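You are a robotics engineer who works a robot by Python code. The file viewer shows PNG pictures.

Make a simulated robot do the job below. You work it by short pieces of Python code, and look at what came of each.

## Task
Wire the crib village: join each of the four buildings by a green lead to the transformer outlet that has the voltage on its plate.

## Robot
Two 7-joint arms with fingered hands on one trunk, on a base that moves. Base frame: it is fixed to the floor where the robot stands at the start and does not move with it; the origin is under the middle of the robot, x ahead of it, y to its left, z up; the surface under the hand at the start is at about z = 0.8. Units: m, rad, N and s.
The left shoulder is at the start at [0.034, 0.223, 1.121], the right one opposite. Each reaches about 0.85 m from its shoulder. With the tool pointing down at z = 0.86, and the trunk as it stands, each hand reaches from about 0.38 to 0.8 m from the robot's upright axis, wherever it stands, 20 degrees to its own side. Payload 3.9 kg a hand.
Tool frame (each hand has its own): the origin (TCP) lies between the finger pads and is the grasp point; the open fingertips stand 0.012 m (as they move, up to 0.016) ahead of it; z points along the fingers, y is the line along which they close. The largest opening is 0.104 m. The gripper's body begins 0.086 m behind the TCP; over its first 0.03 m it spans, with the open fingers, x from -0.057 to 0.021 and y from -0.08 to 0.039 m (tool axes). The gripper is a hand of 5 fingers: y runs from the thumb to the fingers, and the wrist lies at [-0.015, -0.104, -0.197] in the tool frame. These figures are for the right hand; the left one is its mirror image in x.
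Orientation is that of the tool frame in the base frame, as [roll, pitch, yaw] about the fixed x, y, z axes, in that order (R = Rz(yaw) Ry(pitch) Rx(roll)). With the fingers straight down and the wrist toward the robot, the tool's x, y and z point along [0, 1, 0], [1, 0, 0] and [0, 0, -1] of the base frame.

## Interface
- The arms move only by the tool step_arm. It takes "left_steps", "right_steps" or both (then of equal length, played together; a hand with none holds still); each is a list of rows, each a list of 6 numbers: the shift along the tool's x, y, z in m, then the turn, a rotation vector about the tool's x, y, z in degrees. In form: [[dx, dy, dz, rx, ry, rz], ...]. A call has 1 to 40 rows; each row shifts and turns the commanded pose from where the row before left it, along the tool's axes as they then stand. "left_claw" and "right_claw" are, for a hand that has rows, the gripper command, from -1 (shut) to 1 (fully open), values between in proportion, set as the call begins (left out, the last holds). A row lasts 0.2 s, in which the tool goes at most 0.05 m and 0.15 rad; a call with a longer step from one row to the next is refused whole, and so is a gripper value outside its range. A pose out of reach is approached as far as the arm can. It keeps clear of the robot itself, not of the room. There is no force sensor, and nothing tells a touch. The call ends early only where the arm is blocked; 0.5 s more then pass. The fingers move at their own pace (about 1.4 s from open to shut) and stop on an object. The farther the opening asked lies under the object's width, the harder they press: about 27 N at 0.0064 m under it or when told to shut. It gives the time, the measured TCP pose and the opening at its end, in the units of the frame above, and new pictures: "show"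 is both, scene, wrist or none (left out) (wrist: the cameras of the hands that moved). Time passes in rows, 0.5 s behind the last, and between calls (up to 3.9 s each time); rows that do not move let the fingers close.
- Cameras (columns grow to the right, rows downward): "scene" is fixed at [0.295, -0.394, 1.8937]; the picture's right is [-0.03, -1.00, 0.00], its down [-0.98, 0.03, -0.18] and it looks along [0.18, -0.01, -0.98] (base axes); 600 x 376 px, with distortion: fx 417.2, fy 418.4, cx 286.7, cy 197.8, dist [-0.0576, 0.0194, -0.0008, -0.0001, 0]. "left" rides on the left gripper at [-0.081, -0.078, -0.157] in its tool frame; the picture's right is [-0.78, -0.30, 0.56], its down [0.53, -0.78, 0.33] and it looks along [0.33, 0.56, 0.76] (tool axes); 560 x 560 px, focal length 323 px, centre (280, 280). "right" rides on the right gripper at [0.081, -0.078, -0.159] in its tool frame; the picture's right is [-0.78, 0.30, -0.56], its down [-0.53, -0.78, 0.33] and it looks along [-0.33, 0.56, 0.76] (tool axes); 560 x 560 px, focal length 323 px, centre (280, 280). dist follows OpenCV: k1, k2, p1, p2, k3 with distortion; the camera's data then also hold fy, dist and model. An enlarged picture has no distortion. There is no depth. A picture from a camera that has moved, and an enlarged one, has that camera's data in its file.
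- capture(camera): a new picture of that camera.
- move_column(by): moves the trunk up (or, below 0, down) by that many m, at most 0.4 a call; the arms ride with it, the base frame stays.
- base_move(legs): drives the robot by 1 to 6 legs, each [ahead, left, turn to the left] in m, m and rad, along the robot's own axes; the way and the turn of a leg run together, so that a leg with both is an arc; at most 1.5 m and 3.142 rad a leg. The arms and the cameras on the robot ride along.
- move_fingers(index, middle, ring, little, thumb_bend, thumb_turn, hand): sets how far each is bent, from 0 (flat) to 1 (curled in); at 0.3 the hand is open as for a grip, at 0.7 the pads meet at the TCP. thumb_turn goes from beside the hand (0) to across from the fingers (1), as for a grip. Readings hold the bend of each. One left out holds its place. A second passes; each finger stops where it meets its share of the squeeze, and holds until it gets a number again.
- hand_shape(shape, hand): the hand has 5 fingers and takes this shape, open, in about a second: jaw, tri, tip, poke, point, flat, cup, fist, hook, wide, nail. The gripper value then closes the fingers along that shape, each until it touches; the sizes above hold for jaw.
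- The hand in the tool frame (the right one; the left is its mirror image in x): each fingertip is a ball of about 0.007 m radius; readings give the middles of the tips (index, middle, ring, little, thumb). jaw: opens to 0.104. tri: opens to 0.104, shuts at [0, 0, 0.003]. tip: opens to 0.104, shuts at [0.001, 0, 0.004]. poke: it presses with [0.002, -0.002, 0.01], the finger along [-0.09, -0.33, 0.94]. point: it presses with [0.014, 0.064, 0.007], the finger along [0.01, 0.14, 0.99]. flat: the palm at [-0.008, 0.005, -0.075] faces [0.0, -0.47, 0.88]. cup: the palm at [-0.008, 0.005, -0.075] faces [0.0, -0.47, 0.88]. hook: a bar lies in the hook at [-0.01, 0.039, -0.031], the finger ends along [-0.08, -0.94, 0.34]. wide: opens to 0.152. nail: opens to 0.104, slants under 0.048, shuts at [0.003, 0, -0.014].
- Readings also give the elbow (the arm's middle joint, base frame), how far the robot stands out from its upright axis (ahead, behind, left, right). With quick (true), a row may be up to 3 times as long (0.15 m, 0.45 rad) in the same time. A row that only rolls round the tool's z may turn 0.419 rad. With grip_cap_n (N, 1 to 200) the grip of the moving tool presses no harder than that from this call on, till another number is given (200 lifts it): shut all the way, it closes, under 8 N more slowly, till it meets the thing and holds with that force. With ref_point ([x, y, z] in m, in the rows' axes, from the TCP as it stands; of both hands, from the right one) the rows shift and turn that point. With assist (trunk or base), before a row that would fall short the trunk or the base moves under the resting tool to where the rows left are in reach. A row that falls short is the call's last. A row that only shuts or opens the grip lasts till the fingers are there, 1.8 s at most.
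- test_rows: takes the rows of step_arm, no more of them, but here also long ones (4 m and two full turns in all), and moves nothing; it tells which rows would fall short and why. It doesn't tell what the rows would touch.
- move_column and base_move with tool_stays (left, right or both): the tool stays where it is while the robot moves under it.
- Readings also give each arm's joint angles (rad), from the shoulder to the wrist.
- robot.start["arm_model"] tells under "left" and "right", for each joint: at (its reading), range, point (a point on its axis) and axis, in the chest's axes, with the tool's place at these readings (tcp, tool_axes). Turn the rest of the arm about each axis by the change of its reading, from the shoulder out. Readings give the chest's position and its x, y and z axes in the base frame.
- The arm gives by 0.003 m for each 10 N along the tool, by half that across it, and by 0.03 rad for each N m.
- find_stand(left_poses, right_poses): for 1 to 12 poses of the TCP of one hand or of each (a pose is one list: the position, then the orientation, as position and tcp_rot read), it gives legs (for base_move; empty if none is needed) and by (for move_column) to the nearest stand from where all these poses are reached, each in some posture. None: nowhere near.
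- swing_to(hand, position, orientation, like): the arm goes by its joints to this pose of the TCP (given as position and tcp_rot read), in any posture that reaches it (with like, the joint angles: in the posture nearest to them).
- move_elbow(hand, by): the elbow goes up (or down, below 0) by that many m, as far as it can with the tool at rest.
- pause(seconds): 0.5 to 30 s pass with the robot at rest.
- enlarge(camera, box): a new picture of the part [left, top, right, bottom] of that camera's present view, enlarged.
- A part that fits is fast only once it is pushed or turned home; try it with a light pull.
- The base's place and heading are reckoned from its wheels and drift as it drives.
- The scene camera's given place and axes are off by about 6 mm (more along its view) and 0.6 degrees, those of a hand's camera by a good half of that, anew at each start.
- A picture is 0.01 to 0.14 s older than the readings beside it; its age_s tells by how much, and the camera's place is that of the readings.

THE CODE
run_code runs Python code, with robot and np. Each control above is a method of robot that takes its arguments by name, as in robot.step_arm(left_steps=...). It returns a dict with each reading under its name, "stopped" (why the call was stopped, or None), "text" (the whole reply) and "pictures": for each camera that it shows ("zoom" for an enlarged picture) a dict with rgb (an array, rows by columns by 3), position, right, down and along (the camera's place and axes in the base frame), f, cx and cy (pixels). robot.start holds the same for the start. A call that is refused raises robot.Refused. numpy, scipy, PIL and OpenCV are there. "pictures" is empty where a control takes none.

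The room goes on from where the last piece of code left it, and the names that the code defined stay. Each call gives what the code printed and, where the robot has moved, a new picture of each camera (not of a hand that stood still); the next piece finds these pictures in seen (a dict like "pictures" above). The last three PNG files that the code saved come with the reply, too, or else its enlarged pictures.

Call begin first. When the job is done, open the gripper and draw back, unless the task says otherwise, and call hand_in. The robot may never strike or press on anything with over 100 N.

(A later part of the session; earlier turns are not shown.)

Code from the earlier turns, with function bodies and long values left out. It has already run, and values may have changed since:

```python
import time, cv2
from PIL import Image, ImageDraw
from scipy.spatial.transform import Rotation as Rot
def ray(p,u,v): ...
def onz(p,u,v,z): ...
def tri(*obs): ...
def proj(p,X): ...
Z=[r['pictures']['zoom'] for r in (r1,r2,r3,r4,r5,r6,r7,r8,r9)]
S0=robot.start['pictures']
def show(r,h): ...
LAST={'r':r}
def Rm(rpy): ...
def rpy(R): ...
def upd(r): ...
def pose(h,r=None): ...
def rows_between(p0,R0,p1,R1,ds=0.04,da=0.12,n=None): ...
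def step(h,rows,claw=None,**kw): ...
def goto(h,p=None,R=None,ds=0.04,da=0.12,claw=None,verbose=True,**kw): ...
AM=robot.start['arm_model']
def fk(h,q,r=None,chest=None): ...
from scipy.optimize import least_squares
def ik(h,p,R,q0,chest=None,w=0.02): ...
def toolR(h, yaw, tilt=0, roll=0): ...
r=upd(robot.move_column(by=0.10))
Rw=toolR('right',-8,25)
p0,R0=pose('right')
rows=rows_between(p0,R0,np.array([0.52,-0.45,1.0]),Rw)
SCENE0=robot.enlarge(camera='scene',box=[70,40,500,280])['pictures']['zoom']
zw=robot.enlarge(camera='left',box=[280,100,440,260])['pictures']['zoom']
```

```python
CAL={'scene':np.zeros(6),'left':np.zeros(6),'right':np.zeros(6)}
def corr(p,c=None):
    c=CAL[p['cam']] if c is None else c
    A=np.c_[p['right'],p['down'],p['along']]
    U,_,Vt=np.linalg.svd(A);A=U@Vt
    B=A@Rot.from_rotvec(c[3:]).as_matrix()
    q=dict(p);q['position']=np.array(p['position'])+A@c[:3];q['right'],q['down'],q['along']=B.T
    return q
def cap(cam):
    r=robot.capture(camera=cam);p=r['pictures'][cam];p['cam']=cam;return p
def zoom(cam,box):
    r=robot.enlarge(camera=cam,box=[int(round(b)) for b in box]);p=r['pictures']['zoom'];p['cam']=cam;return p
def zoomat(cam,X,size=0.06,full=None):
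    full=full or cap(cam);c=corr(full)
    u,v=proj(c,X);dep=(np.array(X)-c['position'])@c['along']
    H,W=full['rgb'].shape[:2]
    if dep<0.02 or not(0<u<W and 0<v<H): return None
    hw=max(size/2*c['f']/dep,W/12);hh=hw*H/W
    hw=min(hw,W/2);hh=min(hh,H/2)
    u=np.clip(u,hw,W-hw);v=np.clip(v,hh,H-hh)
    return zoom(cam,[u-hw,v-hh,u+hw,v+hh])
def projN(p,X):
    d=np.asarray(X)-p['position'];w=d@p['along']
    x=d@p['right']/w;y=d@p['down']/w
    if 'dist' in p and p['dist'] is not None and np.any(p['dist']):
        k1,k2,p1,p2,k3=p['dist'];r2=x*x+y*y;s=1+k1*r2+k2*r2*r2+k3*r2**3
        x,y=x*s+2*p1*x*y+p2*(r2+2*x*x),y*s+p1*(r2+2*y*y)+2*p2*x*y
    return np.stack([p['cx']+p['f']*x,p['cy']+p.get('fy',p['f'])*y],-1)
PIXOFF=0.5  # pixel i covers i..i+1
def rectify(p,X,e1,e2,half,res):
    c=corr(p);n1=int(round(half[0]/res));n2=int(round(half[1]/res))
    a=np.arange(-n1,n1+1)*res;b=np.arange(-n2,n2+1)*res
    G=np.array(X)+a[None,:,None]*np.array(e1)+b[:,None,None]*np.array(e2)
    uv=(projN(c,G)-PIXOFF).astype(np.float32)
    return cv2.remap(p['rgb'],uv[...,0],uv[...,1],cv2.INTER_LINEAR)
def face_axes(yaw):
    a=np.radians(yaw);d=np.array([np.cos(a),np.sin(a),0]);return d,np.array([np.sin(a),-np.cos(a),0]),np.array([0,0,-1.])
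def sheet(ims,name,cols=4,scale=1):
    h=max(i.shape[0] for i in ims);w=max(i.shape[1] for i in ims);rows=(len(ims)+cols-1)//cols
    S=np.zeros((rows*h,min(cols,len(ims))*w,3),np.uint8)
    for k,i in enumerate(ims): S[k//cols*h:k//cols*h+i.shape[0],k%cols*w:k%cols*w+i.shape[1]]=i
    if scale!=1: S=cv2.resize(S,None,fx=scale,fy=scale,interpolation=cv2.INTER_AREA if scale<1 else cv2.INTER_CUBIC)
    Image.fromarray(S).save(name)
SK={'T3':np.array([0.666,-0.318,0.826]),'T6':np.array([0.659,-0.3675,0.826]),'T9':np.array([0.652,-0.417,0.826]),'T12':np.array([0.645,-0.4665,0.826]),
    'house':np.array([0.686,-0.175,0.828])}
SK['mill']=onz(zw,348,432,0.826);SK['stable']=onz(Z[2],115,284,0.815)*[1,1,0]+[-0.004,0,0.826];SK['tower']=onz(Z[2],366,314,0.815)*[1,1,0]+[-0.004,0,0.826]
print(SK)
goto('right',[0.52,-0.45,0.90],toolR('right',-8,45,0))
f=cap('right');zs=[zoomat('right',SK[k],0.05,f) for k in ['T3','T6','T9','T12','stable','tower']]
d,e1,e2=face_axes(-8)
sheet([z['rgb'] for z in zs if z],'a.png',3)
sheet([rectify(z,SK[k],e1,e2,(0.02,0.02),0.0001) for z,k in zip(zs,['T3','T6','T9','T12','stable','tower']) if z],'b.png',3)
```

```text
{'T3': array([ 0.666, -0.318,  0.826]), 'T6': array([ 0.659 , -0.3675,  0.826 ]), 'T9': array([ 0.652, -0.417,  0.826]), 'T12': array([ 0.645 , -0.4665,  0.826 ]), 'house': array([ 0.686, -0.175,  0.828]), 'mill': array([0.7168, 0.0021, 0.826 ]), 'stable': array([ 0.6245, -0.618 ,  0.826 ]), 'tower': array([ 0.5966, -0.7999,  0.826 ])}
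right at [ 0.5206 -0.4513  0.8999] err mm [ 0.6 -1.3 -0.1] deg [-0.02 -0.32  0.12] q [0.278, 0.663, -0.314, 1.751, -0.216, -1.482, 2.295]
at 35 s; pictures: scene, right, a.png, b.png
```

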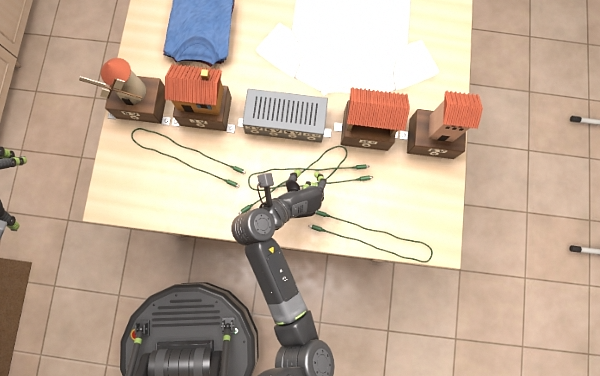

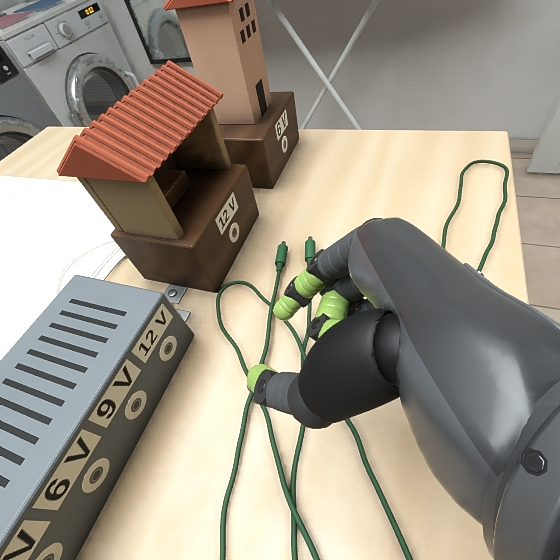

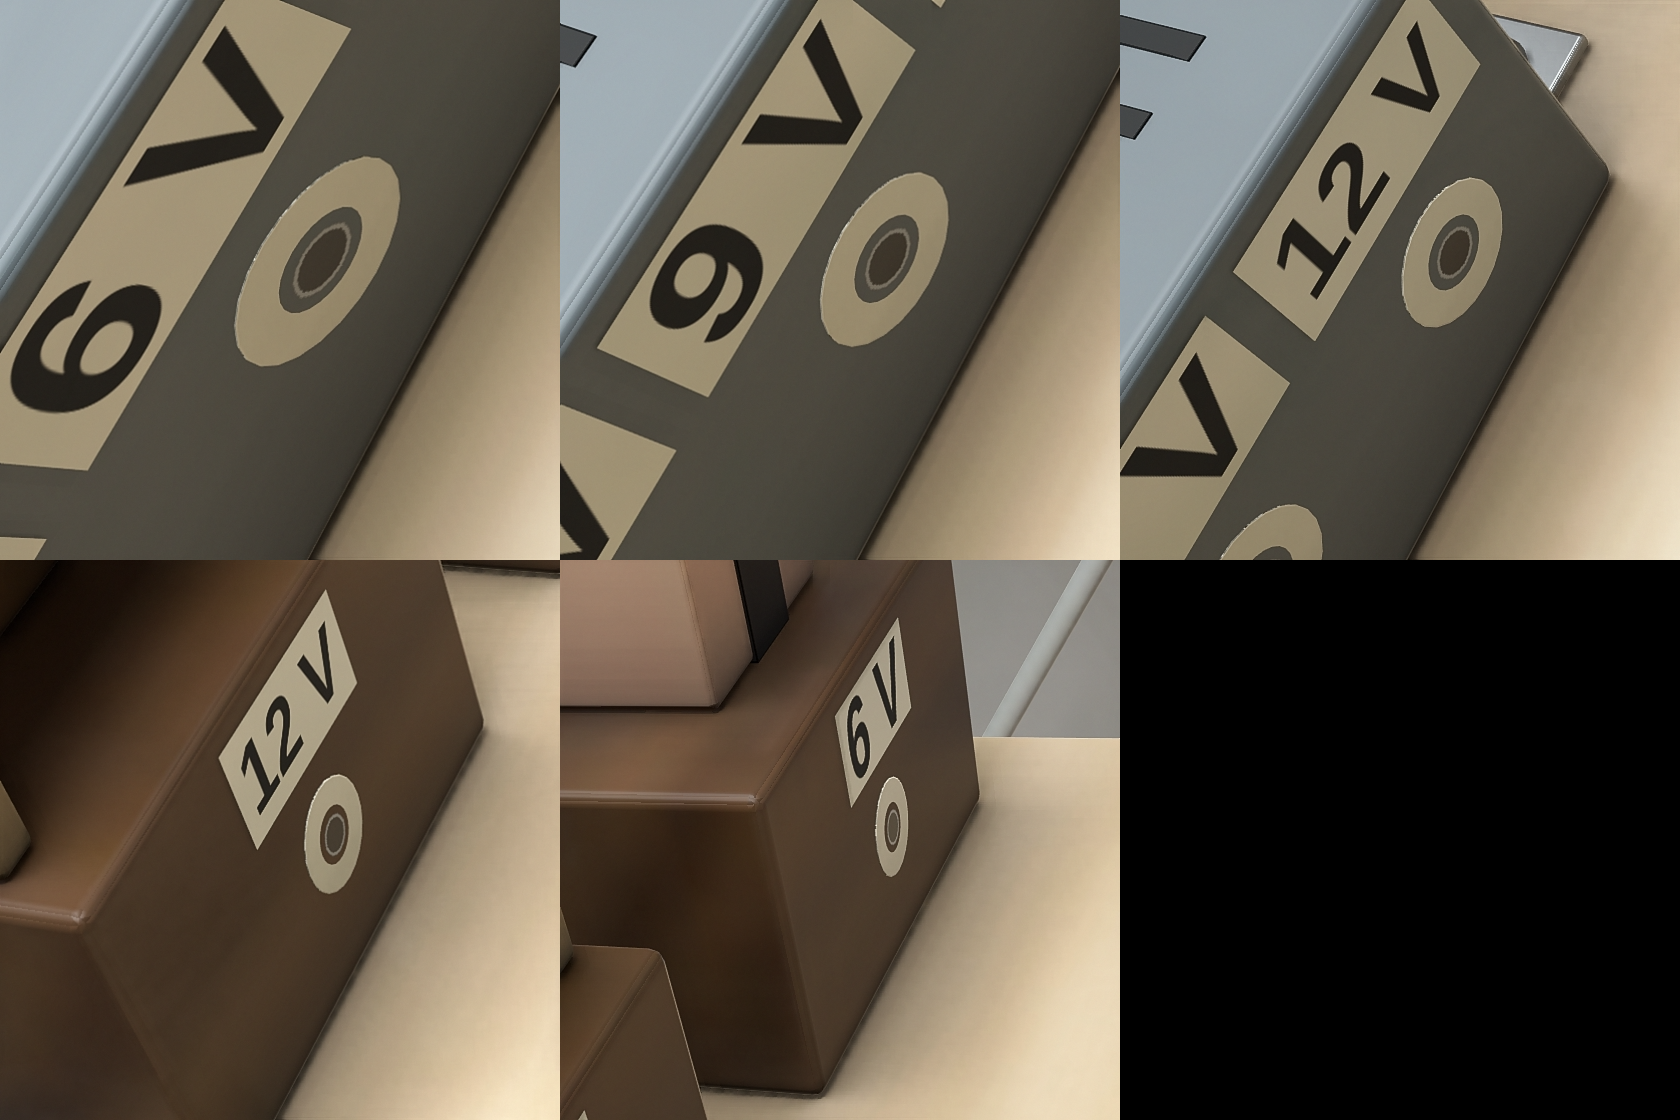

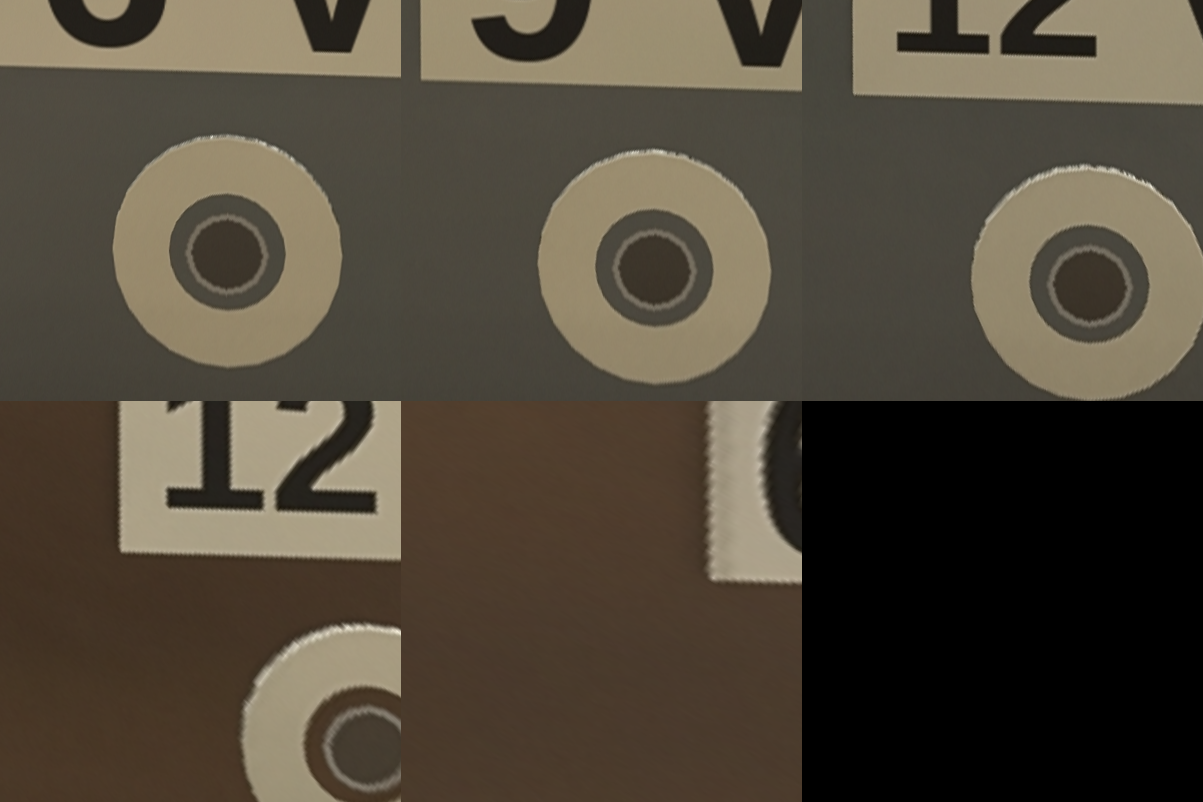

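```python
from scipy.ndimage import map_coordinates
YAW={k:-8.0 for k in SK}
def find_ring(p,k,search=0.025,dbg=None):
    d,e1,e2=face_axes(YAW[k]);X=SK[k].copy();res=0.0002
    im=rectify(p,X,e1,e2,(search+0.014,search+0.014),res);g=im.astype(np.float32).mean(2)
    n=70;yy,xx=np.mgrid[-n:n+1,-n:n+1];rr=np.hypot(xx,yy)*res
    T=((rr<0.0115)&(rr>0.0058)).astype(np.float32)
    m=cv2.matchTemplate(g,T,cv2.TM_CCOEFF_NORMED);_,sc,_,loc=cv2.minMaxLoc(m)
    if sc<0.6: return None
    c0=(g.shape[0]-1)/2
    X=X+e1*(loc[0]+n-c0)*res+e2*(loc[1]+n-c0)*res
    res=0.0001
    im=rectify(p,X,e1,e2,(0.015,0.015),res);g=cv2.GaussianBlur(im.astype(np.float32).mean(2),(0,0),1.5);c0=(g.shape[0]-1)/2
    cs=[];ok=True
    for (ra,rb,sg) in [(48,72,1),(98,132,-1)]:
        pts=[]
        for a in np.linspace(0,2*np.pi,72,endpoint=False):
            rs=np.arange(ra,rb,0.5);v=map_coordinates(g,[c0+rs*np.sin(a),c0+rs*np.cos(a)],order=1)
            dv=np.gradient(v)*sg;i=np.argmax(dv);pts.append([rs[i]*np.cos(a),rs[i]*np.sin(a)])
        pts=np.array(pts);an=np.linspace(0,2*np.pi,72,endpoint=False);rr=np.hypot(*pts.T)
        A=np.c_[np.ones(72),np.cos(an),np.sin(an),np.cos(2*an),np.sin(2*an)]
        s=least_squares(lambda x:A@x-rr,np.linalg.lstsq(A,rr,rcond=None)[0],loss='soft_l1',f_scale=0.7)
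        cs.append(s.x); 
        if np.percentile(np.abs(s.fun),85)>3: ok=False
    if not ok or np.hypot(*(cs[0][1:3]-cs[1][1:3]))>5: return None
    c=(cs[0][1:3]+cs[1][1:3])/2
    X=X+e1*c[0]*res+e2*c[1]*res
    if dbg is not None:
        im=im.copy();cv2.drawMarker(im,(int(c0+c[0]),int(c0+c[1])),(255,0,0),cv2.MARKER_CROSS,20);dbg.append(im)
    return projN(corr(p),X),sc,cs[0][0]*res,cs[1][0]*res
OBS=[];VID=[0]
def observe(cam,keys=None,dbg=None,store=True,search=0.02):
    f=cap(cam);VID[0]+=1;out=[]
    for k in keys or SK:
        d,_,_=face_axes(YAW[k]);v=SK[k]-f['position']
        if v@d/np.linalg.norm(v)<0.15: continue
        z=zoomat(cam,SK[k],0.06,f)
        if z is None: continue
        o=find_ring(z,k,search,dbg)
        if o is None: continue
        ob=dict(view=VID[0],k=k,uv=o[0],p={a:b for a,b in z.items() if a!='rgb'},ro=o[3]);out.append(ob)
        if store: OBS.append(ob)
    print(cam,VID[0],[(o['k'],round(o['ro']*1000,2)) for o in out]);return out
dbg=[]
observe('right',dbg=dbg,search=0.025);observe('left',dbg=dbg);observe('scene',dbg=dbg,search=0.025)
for P,R in [([0.50,-0.60,0.90],toolR('right',-8,45,0)),([0.50,-0.36,0.90],toolR('right',-8,45,0)),([0.50,-0.42,0.92],toolR('right',20,45,15))]:
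    goto('right',P,R);observe('right',dbg=dbg,search=0.025)
sheet(dbg,'a.png',7,0.7)
```

```text
right 1 [('T6', np.float64(11.52)), ('T9', np.float64(11.65)), ('T12', np.float64(11.78)), ('stable', np.float64(12.26))]
left 2 [('house', np.float64(10.97)), ('mill', np.float64(10.99))]
scene 3 [('T3', np.float64(11.08)), ('T9', np.float64(11.24))]
right at [ 0.5004 -0.5998  0.9011] err mm [0.4 0.2 1.1] deg [0.1  0.24 0.16] q [0.155, 0.901, -0.112, 1.564, 0.035, -1.157, 2.217]
right 4 [('stable', np.float64(12.19)), ('tower', np.float64(12.6))]
right at [ 0.5009 -0.3602  0.8996] err mm [ 0.9 -0.2 -0.4] deg [-0.02 -0.32  0.  ] q [0.288, 0.532, -0.45, 1.876, -0.361, -1.686, 2.335]
right 5 [('T3', np.float64(11.45)), ('T6', np.float64(11.55)), ('T9', np.float64(11.67)), ('T12', np.float64(11.78)), ('stable', np.float64(12.21))]
right at [ 0.4986 -0.4209  0.9199] err mm [-1.4 -0.9 -0.1] deg [-0.12  0.5  -0.34] q [0.07, 0.932, -0.099, 1.892, 0.464, -1.112, 1.984]
right 6 [('T3', np.float64(11.31)), ('T6', np.float64(11.39)), ('T9', np.float64(11.5)), ('T12', np.float64(11.6)), ('stable', np.float64(11.97)), ('tower', np.float64(12.28))]
at 40 s; pictures: scene, right, a.png
```

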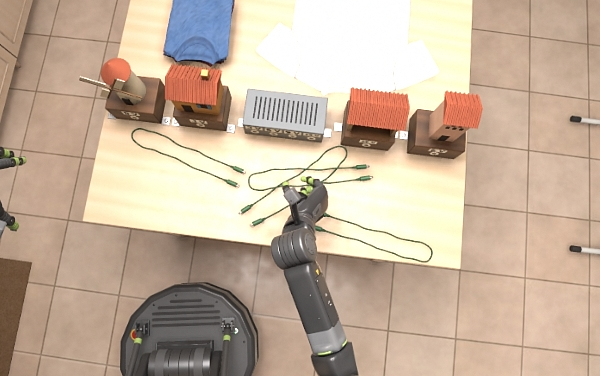

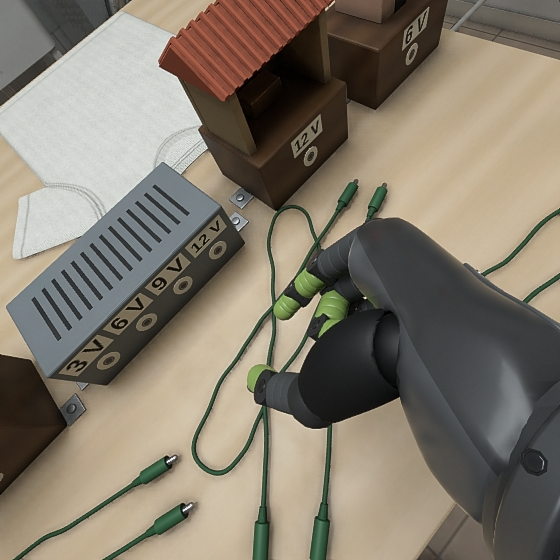

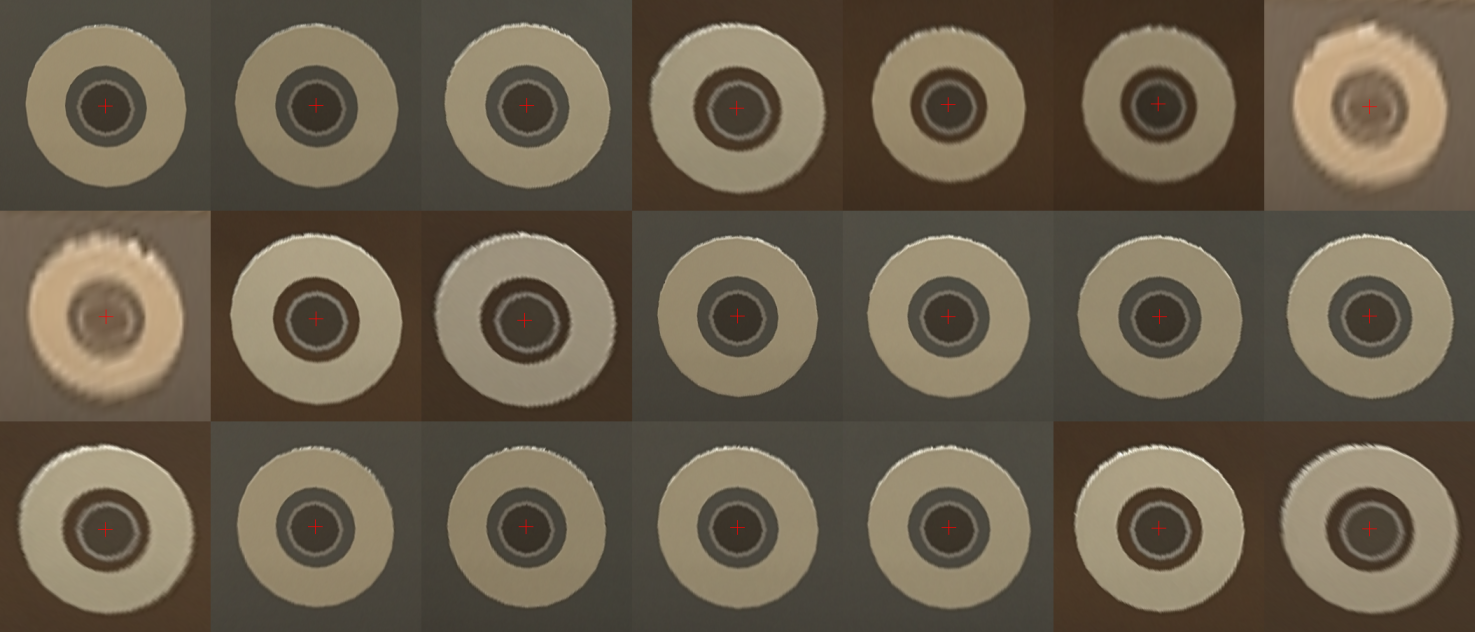

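```python
def safe_goto(h,P,R,**kw):
    p0,R0=pose(h);rows=rows_between(p0,R0,np.array(P,float),R)
    t=robot.test_rows(**{h+'_steps':rows[:40]})['text']
    if not t.startswith('every row'): print('NOT REACHED',t);return False
    goto(h,P,R,**kw);return True
dbg=[]
for P,R in [([0.48,-0.36,0.93],toolR('right',50,30,20)),([0.50,-0.50,0.95],toolR('right',80,10,30)),([0.46,-0.66,0.93],toolR('right',70,20,30)),
            ([0.48,-0.62,0.92],toolR('right',30,45,0)),([0.45,-0.5,0.92],toolR('right',10,60,-25)),([0.46,-0.22,0.93],toolR('right',30,50,0)),([0.40,-0.55,1.0],toolR('right',70,20,20))]:
    if safe_goto('right',P,R): observe('right',dbg=dbg,search=0.025)
for P,R in [([0.52,0.0,0.98],toolR('left',-80,10,-30)),([0.52,-0.1,0.95],toolR('left',-60,30,-20)),([0.52,-0.05,0.93],toolR('left',-30,45,-10)),([0.5,-0.15,0.93],toolR('left',-40,45,-25)),
            ([0.52,0.05,0.92],toolR('left',-20,55,20)),([0.48,-0.2,0.98],toolR('left',-90,20,-40))]:
    if safe_goto('left',P,R): observe('left',dbg=dbg,search=0.025)
sheet(dbg,'a.png',12,0.4)
```

```text
right at [ 0.4797 -0.3587  0.9296] err mm [-0.3  1.3 -0.4] deg [ 0.05 -0.32  0.33] q [0.351, 1.054, -0.319, 1.794, 1.014, -1.192, 1.316]
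right 7 [('T3', np.float64(11.33)), ('T6', np.float64(11.44)), ('T9', np.float64(11.56)), ('T12', np.float64(11.67)), ('house', np.float64(11.04)), ('stable', np.float64(12.11))]
right at [ 0.5005 -0.5005  0.952 ] err mm [ 0.5 -0.5  2. ] deg [-0.06 -0.02 -0.08] q [1.03, 0.885, -0.595, 0.901, 1.114, -1.614, 0.08]
right 8 [('T3', np.float64(11.63)), ('T6', np.float64(11.83)), ('T9', np.float64(12.04))]
NOT REACHED right hand would fall short: row 4, 5 (row 4: the arm is stretched; short by 0.027 m and 0.052 rad; no clear posture reaches the last pose from here; it does with the base 0.071 m ahead and -0.071 to the left; it does with the tool turned by [-0.262, -0.436, -0.157] rad about the base axes; with assist the robot looks for a place from which the rows are in reach)
right fingertips at the last pose, as now bent (base frame): [[0.477, -0.665, 0.914], [0.469, -0.689, 0.967], [0.459, -0.705, 0.97], [0.456, -0.717, 0.973], [0.439, -0.651, 0.938]]
right at [ 0.4793 -0.6202  0.9194] err mm [-0.7 -0.2 -0.6] deg [-0.07 -0.01 -0.44] q [-0.18, 1.168, 0.11, 1.408, 0.997, -0.461, 1.265]
right 9 [('T12', np.float64(11.46)), ('stable', np.float64(11.82)), ('tower', np.float64(12.12))]
right at [ 0.4491 -0.5001  0.92  ] err mm [-0.9 -0.1  0. ] deg [0.15 0.2  0.46] q [-0.157, 0.15, 0.475, 1.876, -0.367, -0.393, 1.48]
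right 10 [('T6', np.float64(11.26)), ('T9', np.float64(11.34)), ('T12', np.float64(11.43)), ('stable', np.float64(11.73))]
right at [ 0.4617 -0.2205  0.9287] err mm [ 1.7 -0.5 -1.3] deg [-0.32  0.06 -0.04] q [-0.058, 0.211, -0.178, 2.22, -0.291, -1.199, 1.62]
right 11 [('T3', np.float64(11.28)), ('T6', np.float64(11.37)), ('T9', np.float64(11.44)), ('T12', np.float64(11.51)), ('house', np.float64(11.06)), ('stable', np.float64(11.82))]
right at [ 0.3992 -0.5508  0.9984] err mm [-0.8 -0.8 -1.6] deg [ 0.14 -0.07  0.12] q [0.22, 1.22, 0.154, 1.403, 1.388, -1.503, 0.326]
right 12 [('T3', np.float64(11.22)), ('T6', np.float64(11.31)), ('T9', np.float64(11.41)), ('T12', np.float64(11.49)), ('stable', np.float64(11.83)), ('tower', np.float64(12.1))]
left at [ 0.519 -0.002  0.979] err mm [-1. -2. -1.] deg [ 0.12  0.23 -0.33] q [1.349, 0.246, -1.283, 1.257, 1.229, -1.531, 1.22]
left 13 [('house', np.float64(11.34)), ('mill', np.float64(11.42))]
left at [ 0.5212 -0.0987  0.9496] err mm [ 1.2  1.3 -0.4] deg [-0.29 -0.27  0.22] q [1.173, 0.169, -1.314, 1.501, 0.728, -1.36, 2.049]
left 14 [('T3', np.float64(11.39)), ('house', np.float64(11.14)), ('mill', np.float64(11.18))]
left at [ 0.5201 -0.0503  0.9323] err mm [ 0.1 -0.3  2.3] deg [-0.06  0.22 -0.18] q [1.021, 0.159, -1.414, 1.667, 0.171, -1.677, 2.723]
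left 15 [('house', np.float64(11.0)), ('mill', np.float64(11.01))]
left at [ 0.4995 -0.1512  0.9283] err mm [-0.5 -1.2 -1.7] deg [ 0.33 -0.19  0.  ] q [0.995, 0.019, -1.34, 1.534, 0.319, -1.463, 2.674]
left 16 [('T3', np.float64(11.29)), ('T6', np.float64(11.36)), ('T9', np.float64(11.42)), ('house', np.float64(11.09)), ('mill', np.float64(11.13))]
left at [0.5184 0.052  0.9183] err mm [-1.6  2.  -1.7] deg [-0.06  0.19  0.18] q [0.728, 0.227, -1.377, 1.653, -0.595, -1.817, 2.522]
left 17 [('mill', np.float64(10.89))]
left at [ 0.4804 -0.2009  0.9813] err mm [ 0.4 -0.9  1.3] deg [-0.23 -0.01  0.01] q [1.323, -0.304, -1.101, 0.681, 1.182, -1.494, 1.108]
left 18 [('house', np.float64(11.57)), ('mill', np.float64(11.61))]
at 69 s; pictures: scene, right, left, a.png
```

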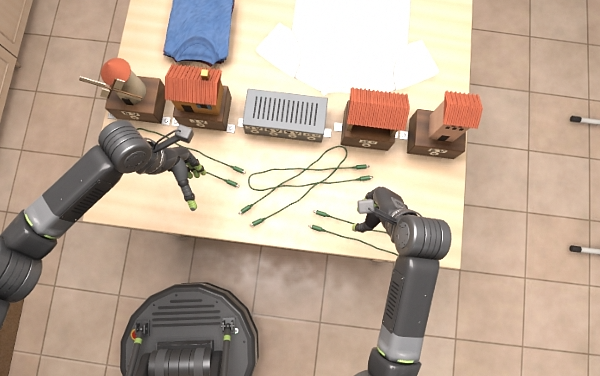

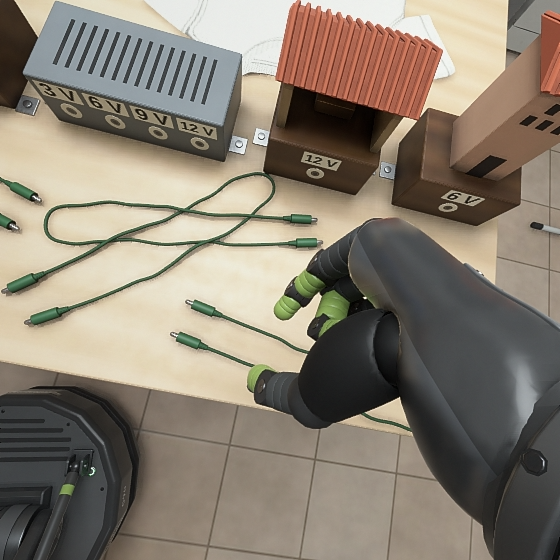

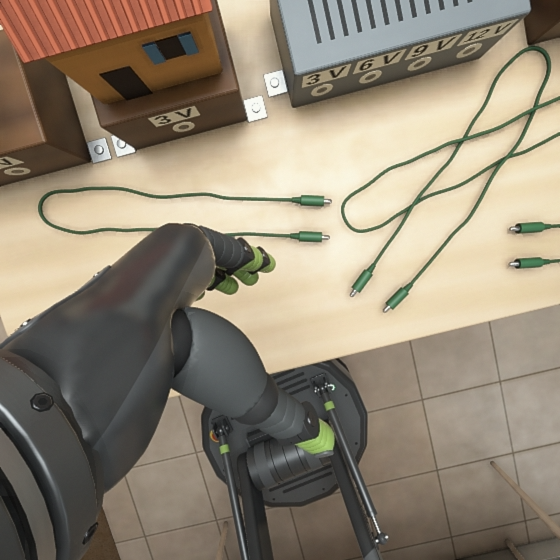

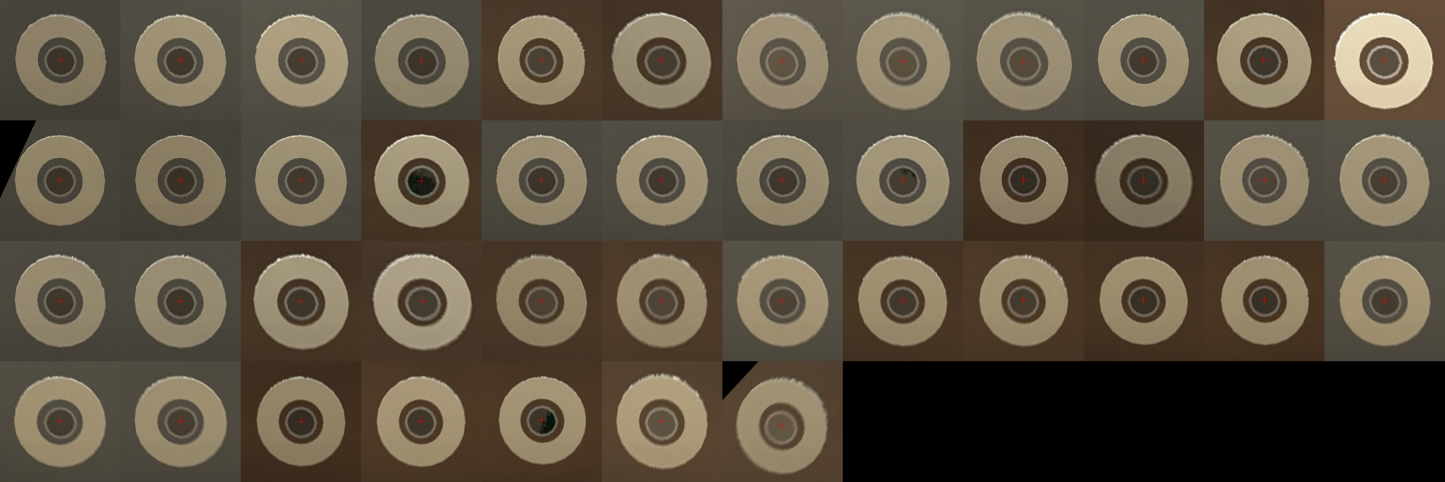

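```python
def bundle(obs,sp=0.0005,sa=0.0015,verbose=True):
    keys=sorted({o['k'] for o in obs});cams=['left','right','scene'];views=sorted({o['view'] for o in obs})
    nk=len(keys)*3
    x0=np.r_[np.concatenate([SK[k] for k in keys]),np.concatenate([CAL[c] for c in cams]),np.zeros(6*len(views))]
    vc={o['view']:o['p']['cam'] for o in obs}
    def f(x,raw=False):
        P={k:x[3*i:3*i+3] for i,k in enumerate(keys)};C={c:x[nk+6*i:nk+6*i+6] for i,c in enumerate(cams)}
        V={v:x[nk+18+6*i:nk+24+6*i] for i,v in enumerate(views)};res=[]
        for o in obs:
            c=corr(o['p'],C[o['p']['cam']]+V[o['view']]);dist=np.linalg.norm(P[o['k']]-c['position'])
            res.append((projN(c,P[o['k']])-o['uv'])/c['f']*dist/(0.00012 if o['p']['cam']!='scene' else 0.0003))
        if raw: return np.array(res)
        res=list(np.ravel(res))
        for c in cams: res+=list(C[c]/(np.array([.003,.003,.003,.006,.006,.006])*(2 if c=='scene' else 1)))
        for v in views: res+=list(V[v]/(np.array([sp]*3+[sa]*3)*(0.01 if vc[v]=='scene' else 1)))
        return np.array(res)
    s=least_squares(f,x0,x_scale=0.001)
    x=s.x;cov=np.linalg.inv(s.jac.T@s.jac);sd=np.sqrt(np.diag(cov))
    for i,k in enumerate(keys):
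        SK[k]=x[3*i:3*i+3].copy()
        if verbose: print(k,SK[k],(sd[3*i:3*i+3]*1000).round(2))
    for i,c in enumerate(cams):
        CAL[c]=x[nk+6*i:nk+6*i+6].copy()
        if verbose: print(c,(CAL[c]*1000).round(2),(sd[nk+6*i:nk+6*i+6]*1000).round(2))
    if verbose:
        print('rms',np.sqrt((f(x,True)**2).mean()),'cost',2*s.cost,len(s.fun)-len(x))
        for i,v in enumerate(views): print(v,vc[v],(x[nk+18+6*i:nk+24+6*i]*1000).round(2))
bundle(OBS)
v=SK['T12']-SK['T3'];print(np.degrees(np.arctan2(v[0],-v[1])),np.linalg.norm(v))
```

```text
T12 [ 0.6336 -0.4695  0.8297] [0.4  0.44 0.74]
T3 [ 0.6584 -0.3213  0.8297] [0.44 0.43 0.71]
T6 [ 0.6502 -0.3706  0.8297] [0.41 0.43 0.71]
T9 [ 0.6419 -0.42    0.8297] [0.4  0.43 0.72]
house [ 0.6823 -0.1782  0.8299] [0.55 0.47 0.76]
mill [ 0.7119 -0.0009  0.8299] [0.69 0.56 0.89]
stable [ 0.6096 -0.613   0.8296] [0.46 0.51 0.83]
tower [ 0.5796 -0.7914  0.8297] [0.7  1.02 1.17]
left [  0.43  -0.7  -10.03   0.95   0.41   8.09] [0.75 0.86 0.64 2.03 1.47 1.22]
right [-0.34 -0.88  1.2  -4.67  2.36  1.24] [0.5  0.48 0.58 1.46 1.12 1.19]
scene [-0.35  0.98  6.68 -8.45  0.08  9.68] [5.46 5.44 3.84 4.93 4.89 4.12]
rms 0.20186224212859863 cost 58.34054642997318 104
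1 right [ 0.48  0.32  0.92 -0.58  1.22 -1.5 ]
2 left [ 0.05  0.15  0.06 -0.83  0.1   0.39]
3 scene [-0.  0.  0. -0.  0.  0.]
4 right [-0.15 -0.19 -0.15  0.65 -0.35  0.33]
5 right [-0.39 -0.21  0.29  0.45 -0.92  0.24]
6 right [ 0.62 -0.39 -1.16  0.43  0.59  2.19]
7 right [-0.55  0.23 -0.12 -0.21  0.11 -0.09]
8 right [ 0.31 -0.28  0.    0.66  0.74  1.01]
9 right [ 0.26  0.06 -0.05 -0.14  0.66 -0.42]
10 right [-0.49  0.45  0.07 -1.16 -1.83 -0.51]
11 right [-0.08  0.14 -0.1  -0.44 -0.6  -0.98]
12 right [-0.01 -0.16  0.33  0.05  0.52 -0.19]
13 left [ 0.31 -0.18  0.08  0.48  0.75  0.74]
14 left [-0.35  0.27 -0.15 -0.66 -1.38 -0.4 ]
15 left [-0.01  0.12  0.18 -0.68 -0.27 -0.61]
16 left [ 0.03 -0.08 -0.63  1.08  0.25  0.65]
17 left [ 0.28 -0.27 -0.05  0.79  0.94 -0.63]
18 left [-0.31 -0.04  0.23 -0.12 -0.37  0.37]
-9.513813895528308 0.15028163346874135
at 69 s; pictures: none, as the robot has not moved
```

```python
for k in YAW: YAW[k]=-9.5
def top(p,X,half=(0.04,0.04),res=0.0002,grid=0.01,z=None):
    X=np.array(X,float)
    im=rectify(p,X,[0,-1,0],[-1,0,0],half,res).copy()
    if grid:
        H,W=im.shape[:2];c=((W-1)/2,(H-1)/2)
        for y in np.arange(np.ceil((X[1]-half[0])/grid),np.floor((X[1]+half[0])/grid)+1)*grid:
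            u=int(round(c[0]-(y-X[1])/res));cv2.line(im,(u,0),(u,8),(255,0,0),1);cv2.putText(im,'%.2f'%y,(u-16,20),0,0.33,(200,0,0),1)
        for x in np.arange(np.ceil((X[0]-half[1])/grid),np.floor((X[0]+half[1])/grid)+1)*grid:
            v=int(round(c[1]-(x-X[0])/res));cv2.line(im,(0,v),(8,v),(255,0,0),1);cv2.putText(im,'%.2f'%x,(10,v+3),0,0.33,(200,0,0),1)
    return im
SCENE0['cam']='scene'
Image.fromarray(top(SCENE0,[0.56,-0.40,0.802],(0.52,0.24),0.0007,0.05)).save('a.png')
fl=cap('left');fr=cap('right')
ims=[]
for X in [[0.535,-0.265,0.8065],[0.44,-0.33,0.8065]]:
    for cam,f in [('left',fl),('right',fr)]:
        z=zoomat(cam,X,0.11,f)
        if z: ims.append(top(z,X,(0.05,0.05),0.0002))
sheet(ims,'b.png',2)
z=zoomat('right',[0.535,-0.43,0.802],0.22,fr)
Image.fromarray(z['rgb']).resize((1120,1120),Image.BICUBIC).save('c.png')
```

```text
at 69 s; pictures: a.png, b.png, c.png
```

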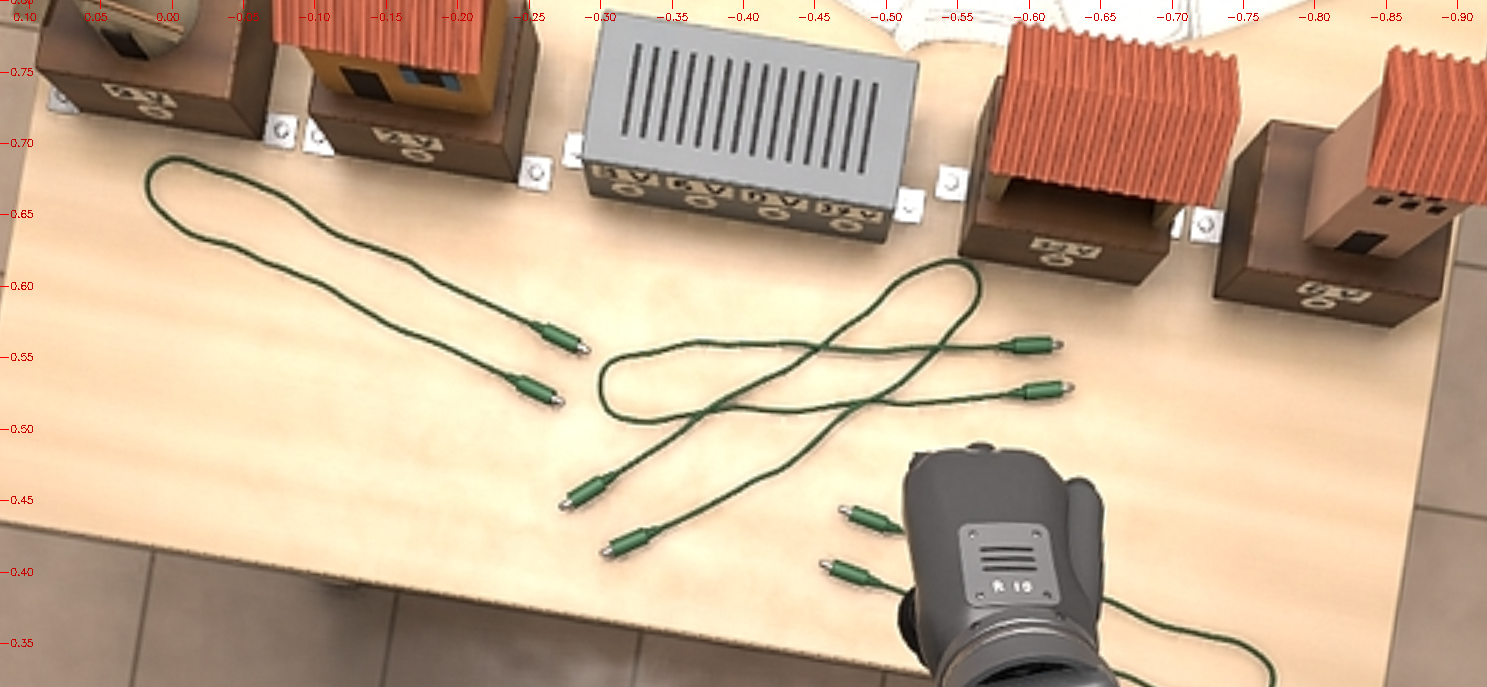

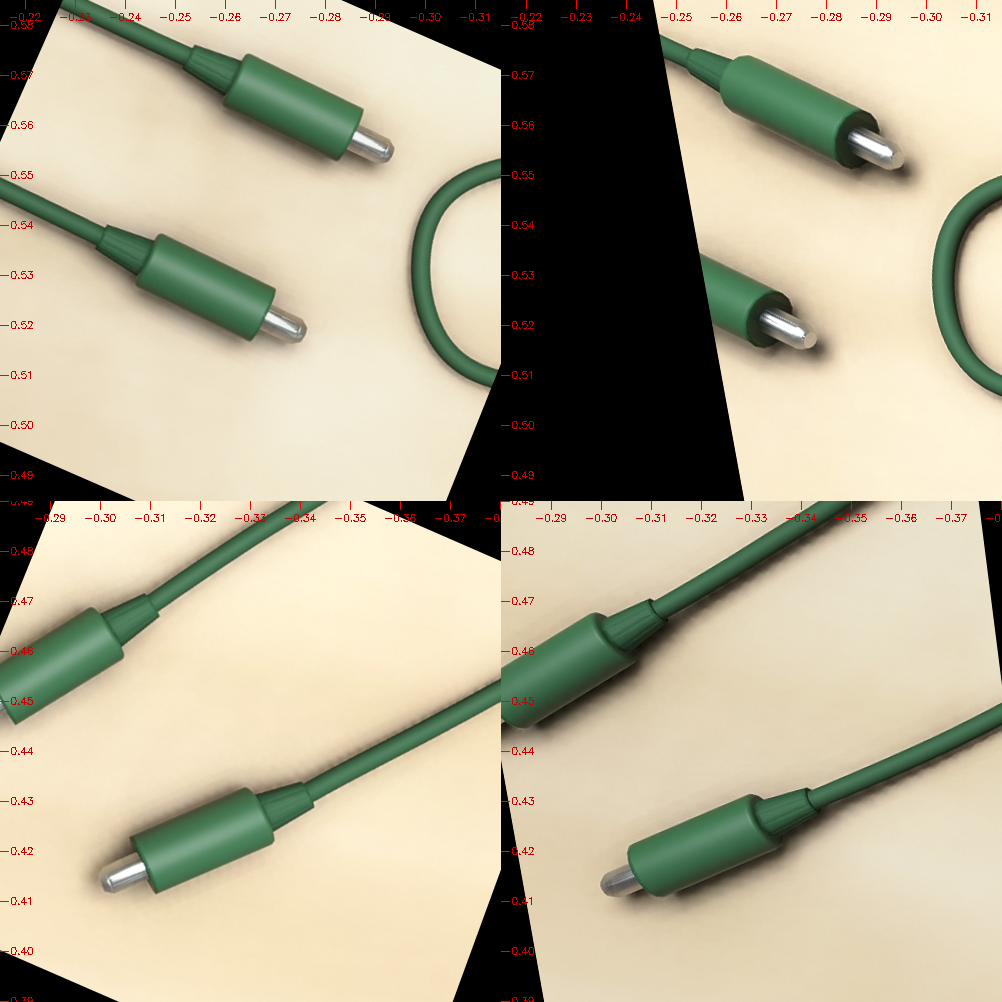

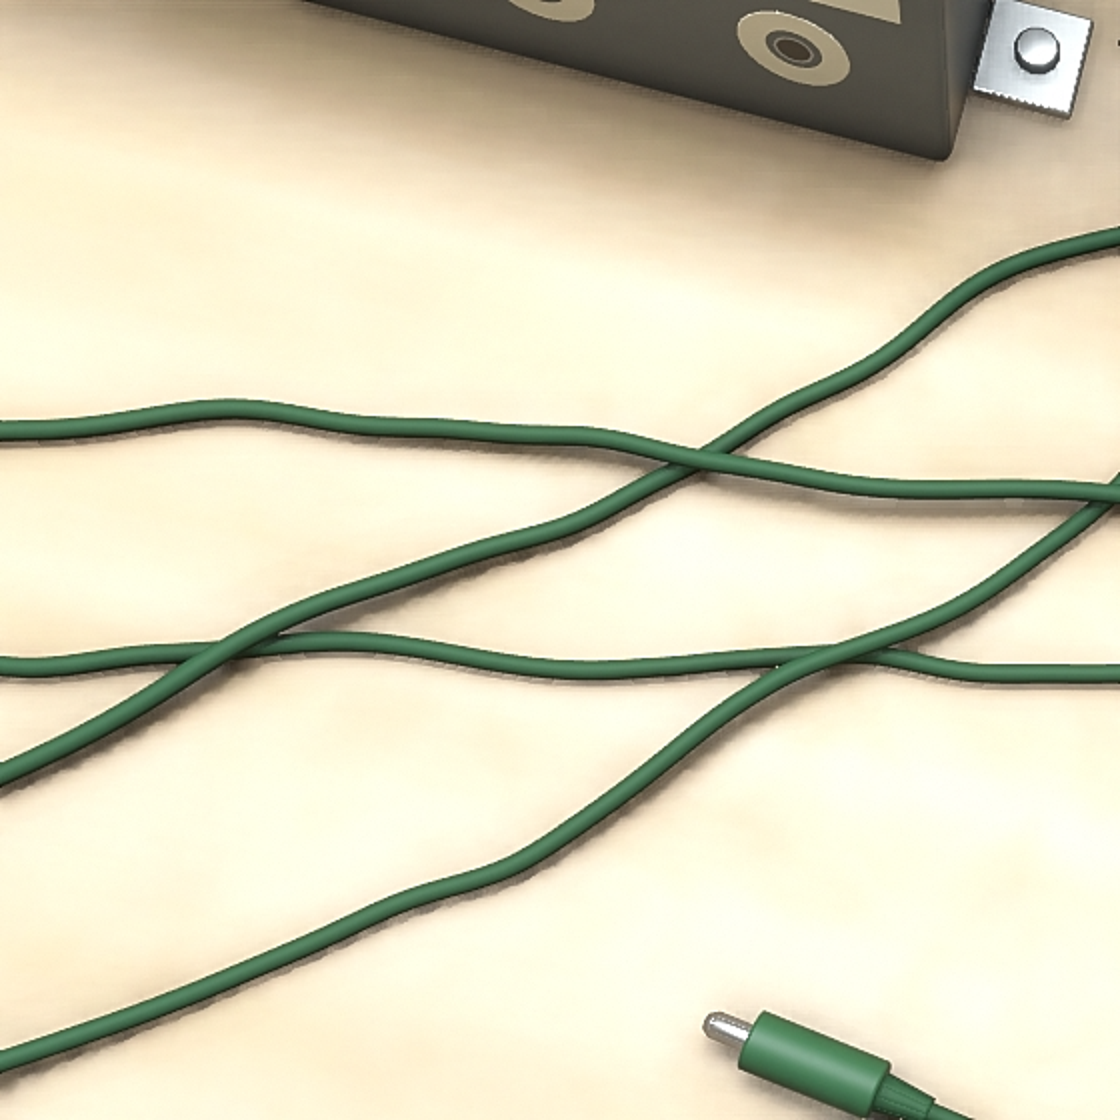

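```python
for z,c in zip(Z,['scene']*4+['right']*2+['left']*2+['right']): z['cam']=c
zw['cam']='left'
for c in S0: S0[c]['cam']=c
def T(*obs): return tri(*[(corr(o[0]),o[1],o[2]) for o in obs])
def rel(X,k):
    d,e1,e2=face_axes(-9.5);v=X-SK[k];return np.array([v@d,-v@e1,X[2]])
for n,k,o in [('sail left tip','mill',[(zw,49,270),(Z[0],50,125)]),('sail right tip','mill',[(zw,383,206),(Z[0],247,183)]),('hub','mill',[(zw,216,242),(Z[0],150,157)]),('sail top','mill',[(zw,231,81),(Z[0],163,124)]),
   ('mill base top r','mill',[(zw,447,321),(Z[0],283,234)]),('mill base bottom r','mill',[(zw,484,395),(Z[0],301,267)]),
   ('stable eave l','stable',[(fr,275,81),(Z[2],44,206)]),('stable eave r','stable',[(fr,419,119),(Z[2],257,229)]),('stable ridge l','stable',[(fr,293,3),(Z[2],56,119)]),
   ('house eave r','house',[(S0['left'],394,141),(Z[0],478,207)]),('house eave l','house',[(S0['left'],300,198),(Z[0],319,190)]),
   ('table corner','mill',[(S0['left'],273,485),(S0['scene'],84,220)]),
   ('bolt','T12',[(fr,239,144),(Z[1],383,237)])]:
    X,e=T(*o);print(n,X,'rel(depth,left,z)',rel(X,k),e)
```

```text
sail left tip [0.7303 0.0563 1.0232] rel(depth,left,z) [0.0087 0.0594 1.0232] [0.0008, 0.0008]
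sail right tip [ 0.71   -0.0629  0.9557] rel(depth,left,z) [ 0.0083 -0.0615  0.9557] [0.0014, 0.0014]
hub [ 0.7184 -0.0023  0.9896] rel(depth,left,z) [ 0.0066 -0.0003  0.9896] [0.0013, 0.0013]
sail top [ 0.7134 -0.0374  1.0517] rel(depth,left,z) [ 0.0075 -0.0358  1.0517] [0.001, 0.001]
mill base top r [ 0.7002 -0.0647  0.8768] rel(depth,left,z) [-0.001  -0.0649  0.8768] [0.0002, 0.0002]
mill base bottom r [ 0.6909 -0.0633  0.8221] rel(depth,left,z) [-0.0104 -0.065   0.8221] [0.0005, 0.0005]
stable eave l [ 0.6307 -0.5481  0.9422] rel(depth,left,z) [0.0101 0.0675 0.9422] [0.0, 0.0]
stable eave r [ 0.6085 -0.684   0.9452] rel(depth,left,z) [ 0.0107 -0.0702  0.9452] [0.0008, 0.0008]
stable ridge l [ 0.6755 -0.5555  0.9769] rel(depth,left,z) [0.0555 0.0676 0.9769] [0.0019, 0.0019]
house eave r [ 0.6819 -0.241   0.9618] rel(depth,left,z) [ 0.01   -0.062   0.9618] [0.0004, 0.0004]
house eave l [ 0.6978 -0.1228  0.9669] rel(depth,left,z) [0.0062 0.0572 0.9669] [0.002, 0.002]
table corner [0.4462 0.1478 0.7872] rel(depth,left,z) [-0.2866  0.1028  0.7872] [0.0006, 0.0006]
bolt [ 0.6574 -0.5166  0.8022] rel(depth,left,z) [ 0.0312 -0.0426  0.8022] [0.0003, 0.0003]
at 69 s; pictures: none, as the robot has not moved
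```

```python
r=LAST['r'];print(r['chest position'],r['chest axes'],r['trunk travel left (down, up)'],r['stands out'])
d,e1,e2=face_axes(-9.5)
def chest_at(b,yaw,z):
    Rz=Rot.from_euler('z',yaw,degrees=True).as_matrix()
    return np.array([b[0],b[1],0])+Rz@np.array([-0.02,0,z]),Rz
QR=np.array([0.6,0.6,-0.3,1.5,0,-1.5,1.8])
PL={'A1':(0.565,-0.274,-115),'A2':(0.528,-0.257,-115),'B1':(0.455,-0.29,122),'B2':(0.421,-0.32,114),'C1':(0.559,-0.602,-88),'C2':(0.527,-0.609,-86),'D1':(0.437,-0.486,72),'D2':(0.40,-0.473,72)}
for b,z in [((-0.059,-0.355),1.22),((-0.059,-0.355),1.15)]:
    ch=chest_at(b,-9.5,z);print('stand',b,z)
    for k in SK:
        for h in ['left','right']:
            q,e,ea,pts=ik(h,SK[k]-0.02*d,toolR(h,-9.5,30),QR,ch)
            if e<0.003: print(k,h,q.round(2),round(e,4),round(ea,3),'elbow',pts[3].round(2))
    for k,(x,y,a) in PL.items():
        for h in ['left','right']:
            q,e,ea,pts=ik(h,np.array([x,y,0.81]),toolR(h,a,30),QR*[1,1,1,1,1,1,0.3],ch)
            if e<0.003: print(k,h,q.round(2),round(e,4),round(ea,3),'elbow',pts[3].round(2))
```

```text
[-0.0254, -0.0023, 1.2293] [[0.9999, 0.0001, -0.0107], [-0.0001, 1.0, 0.0029], [0.0107, -0.0029, 0.9999]] [-0.344, 0.048] [0.569, 0.339, 0.288, 0.663]
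stand (-0.059, -0.355) 1.22
T3 left [ 0.99 -0.16 -0.64  0.47 -0.38 -1.35  2.34] 0.0001 0.001 elbow [ 0.26 -0.24  1.06]
house left [ 0.86  0.14 -0.54  0.79 -0.3  -1.32  2.13] 0.0 0.0 elbow [ 0.26 -0.14  1.02]
mill left [ 0.91  0.37 -0.43  0.6  -0.17 -1.02  1.92] 0.0001 0.0 elbow [ 0.27 -0.07  1.05]
stable right [ 1.   -0.17 -0.63  0.45 -0.37 -1.34  2.35] 0.0001 0.001 elbow [ 0.21 -0.56  1.06]
tower right [ 0.85  0.19 -0.52  0.79 -0.27 -1.28  2.09] 0.0 0.0 elbow [ 0.17 -0.67  1.02]
A1 left [ 0.65  0.19 -0.01  0.97  0.84 -1.18 -0.31] 0.0 0.0 elbow [ 0.21 -0.11  0.98]
A2 left [ 0.51  0.25 -0.03  1.2   0.89 -1.23 -0.23] 0.0 0.0 elbow [ 0.18 -0.09  0.95]
B1 right [ 0.62 -0.24 -0.38  0.97  0.69 -1.13 -0.23] 0.0 0.0 elbow [ 0.13 -0.52  0.98]
B2 right [ 0.46 -0.08 -0.51  1.31  0.66 -1.12  0.04] 0.0 0.0 elbow [ 0.09 -0.57  0.94]
C1 left [ 0.98 -0.37 -0.62  0.32  0.08 -0.54  1.1 ] 0.0004 0.001 elbow [ 0.23 -0.31  1.07]
C2 left [ 0.78 -0.37 -0.5   0.65 -0.16 -0.72  1.15] 0.0001 0.0 elbow [ 0.2  -0.3   1.02]
D1 right [ 0.25  0.14 -0.4   1.67  0.25 -1.04  0.75] 0.0 0.0 elbow [ 0.02 -0.63  0.91]
D2 right [ 0.16  0.17 -0.43  1.8   0.2  -1.06  0.81] 0.0 0.0 elbow [-0.02 -0.63  0.9 ]
stand (-0.059, -0.355) 1.15
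T3 left [ 0.98 -0.1  -0.62  0.76 -0.35 -1.56  2.2 ] 0.0 0.0 elbow [ 0.27 -0.23  0.98]
T6 left [ 1.06 -0.23 -0.64  0.55 -0.36 -1.52  2.29] 0.0001 0.0 elbow [ 0.26 -0.27  1.01]
house left [ 0.89  0.19 -0.52  0.99 -0.26 -1.5   2.02] 0.0 0.0 elbow [ 0.26 -0.13  0.96]
mill left [ 0.91  0.43 -0.4   0.84 -0.11 -1.23  1.82] 0.0 0.0 elbow [ 0.26 -0.05  0.98]
stable right [ 0.99 -0.11 -0.62  0.75 -0.35 -1.56  2.21] 0.0 0.0 elbow [ 0.21 -0.58  0.99]
tower right [ 0.88  0.24 -0.49  0.99 -0.23 -1.46  1.99] 0.0 0.0 elbow [ 0.17 -0.69  0.96]
A1 left [ 0.68  0.23 -0.04  1.16  0.84 -1.32 -0.14] 0.0 0.0 elbow [ 0.22 -0.1   0.91]
A2 left [ 0.55  0.29 -0.04  1.36  0.88 -1.36 -0.07] 0.0 0.0 elbow [ 0.19 -0.08  0.89]
B1 right [ 0.66 -0.22 -0.42  1.16  0.69 -1.28 -0.06] 0.0 0.0 elbow [ 0.14 -0.53  0.91]
B2 right [ 0.52 -0.07 -0.51  1.47  0.65 -1.28  0.18] 0.0 0.0 elbow [ 0.1  -0.57  0.88]
C1 left [ 0.88 -0.37 -0.41  0.71 -0.05 -0.85  0.97] 0.0001 0.0 elbow [ 0.22 -0.3   0.97]
C2 left [ 0.77 -0.37 -0.47  0.9  -0.13 -0.95  1.07] 0.0 0.0 elbow [ 0.2  -0.3   0.95]
D1 right [ 0.33  0.14 -0.38  1.82  0.27 -1.25  0.79] 0.0 0.0 elbow [ 0.04 -0.64  0.85]
D2 right [ 0.24  0.16 -0.42  1.95  0.22 -1.28  0.84] 0.0 0.0 elbow [ 0.01 -0.64  0.84]
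at 69 s; pictures: none, as the robot has not moved
```

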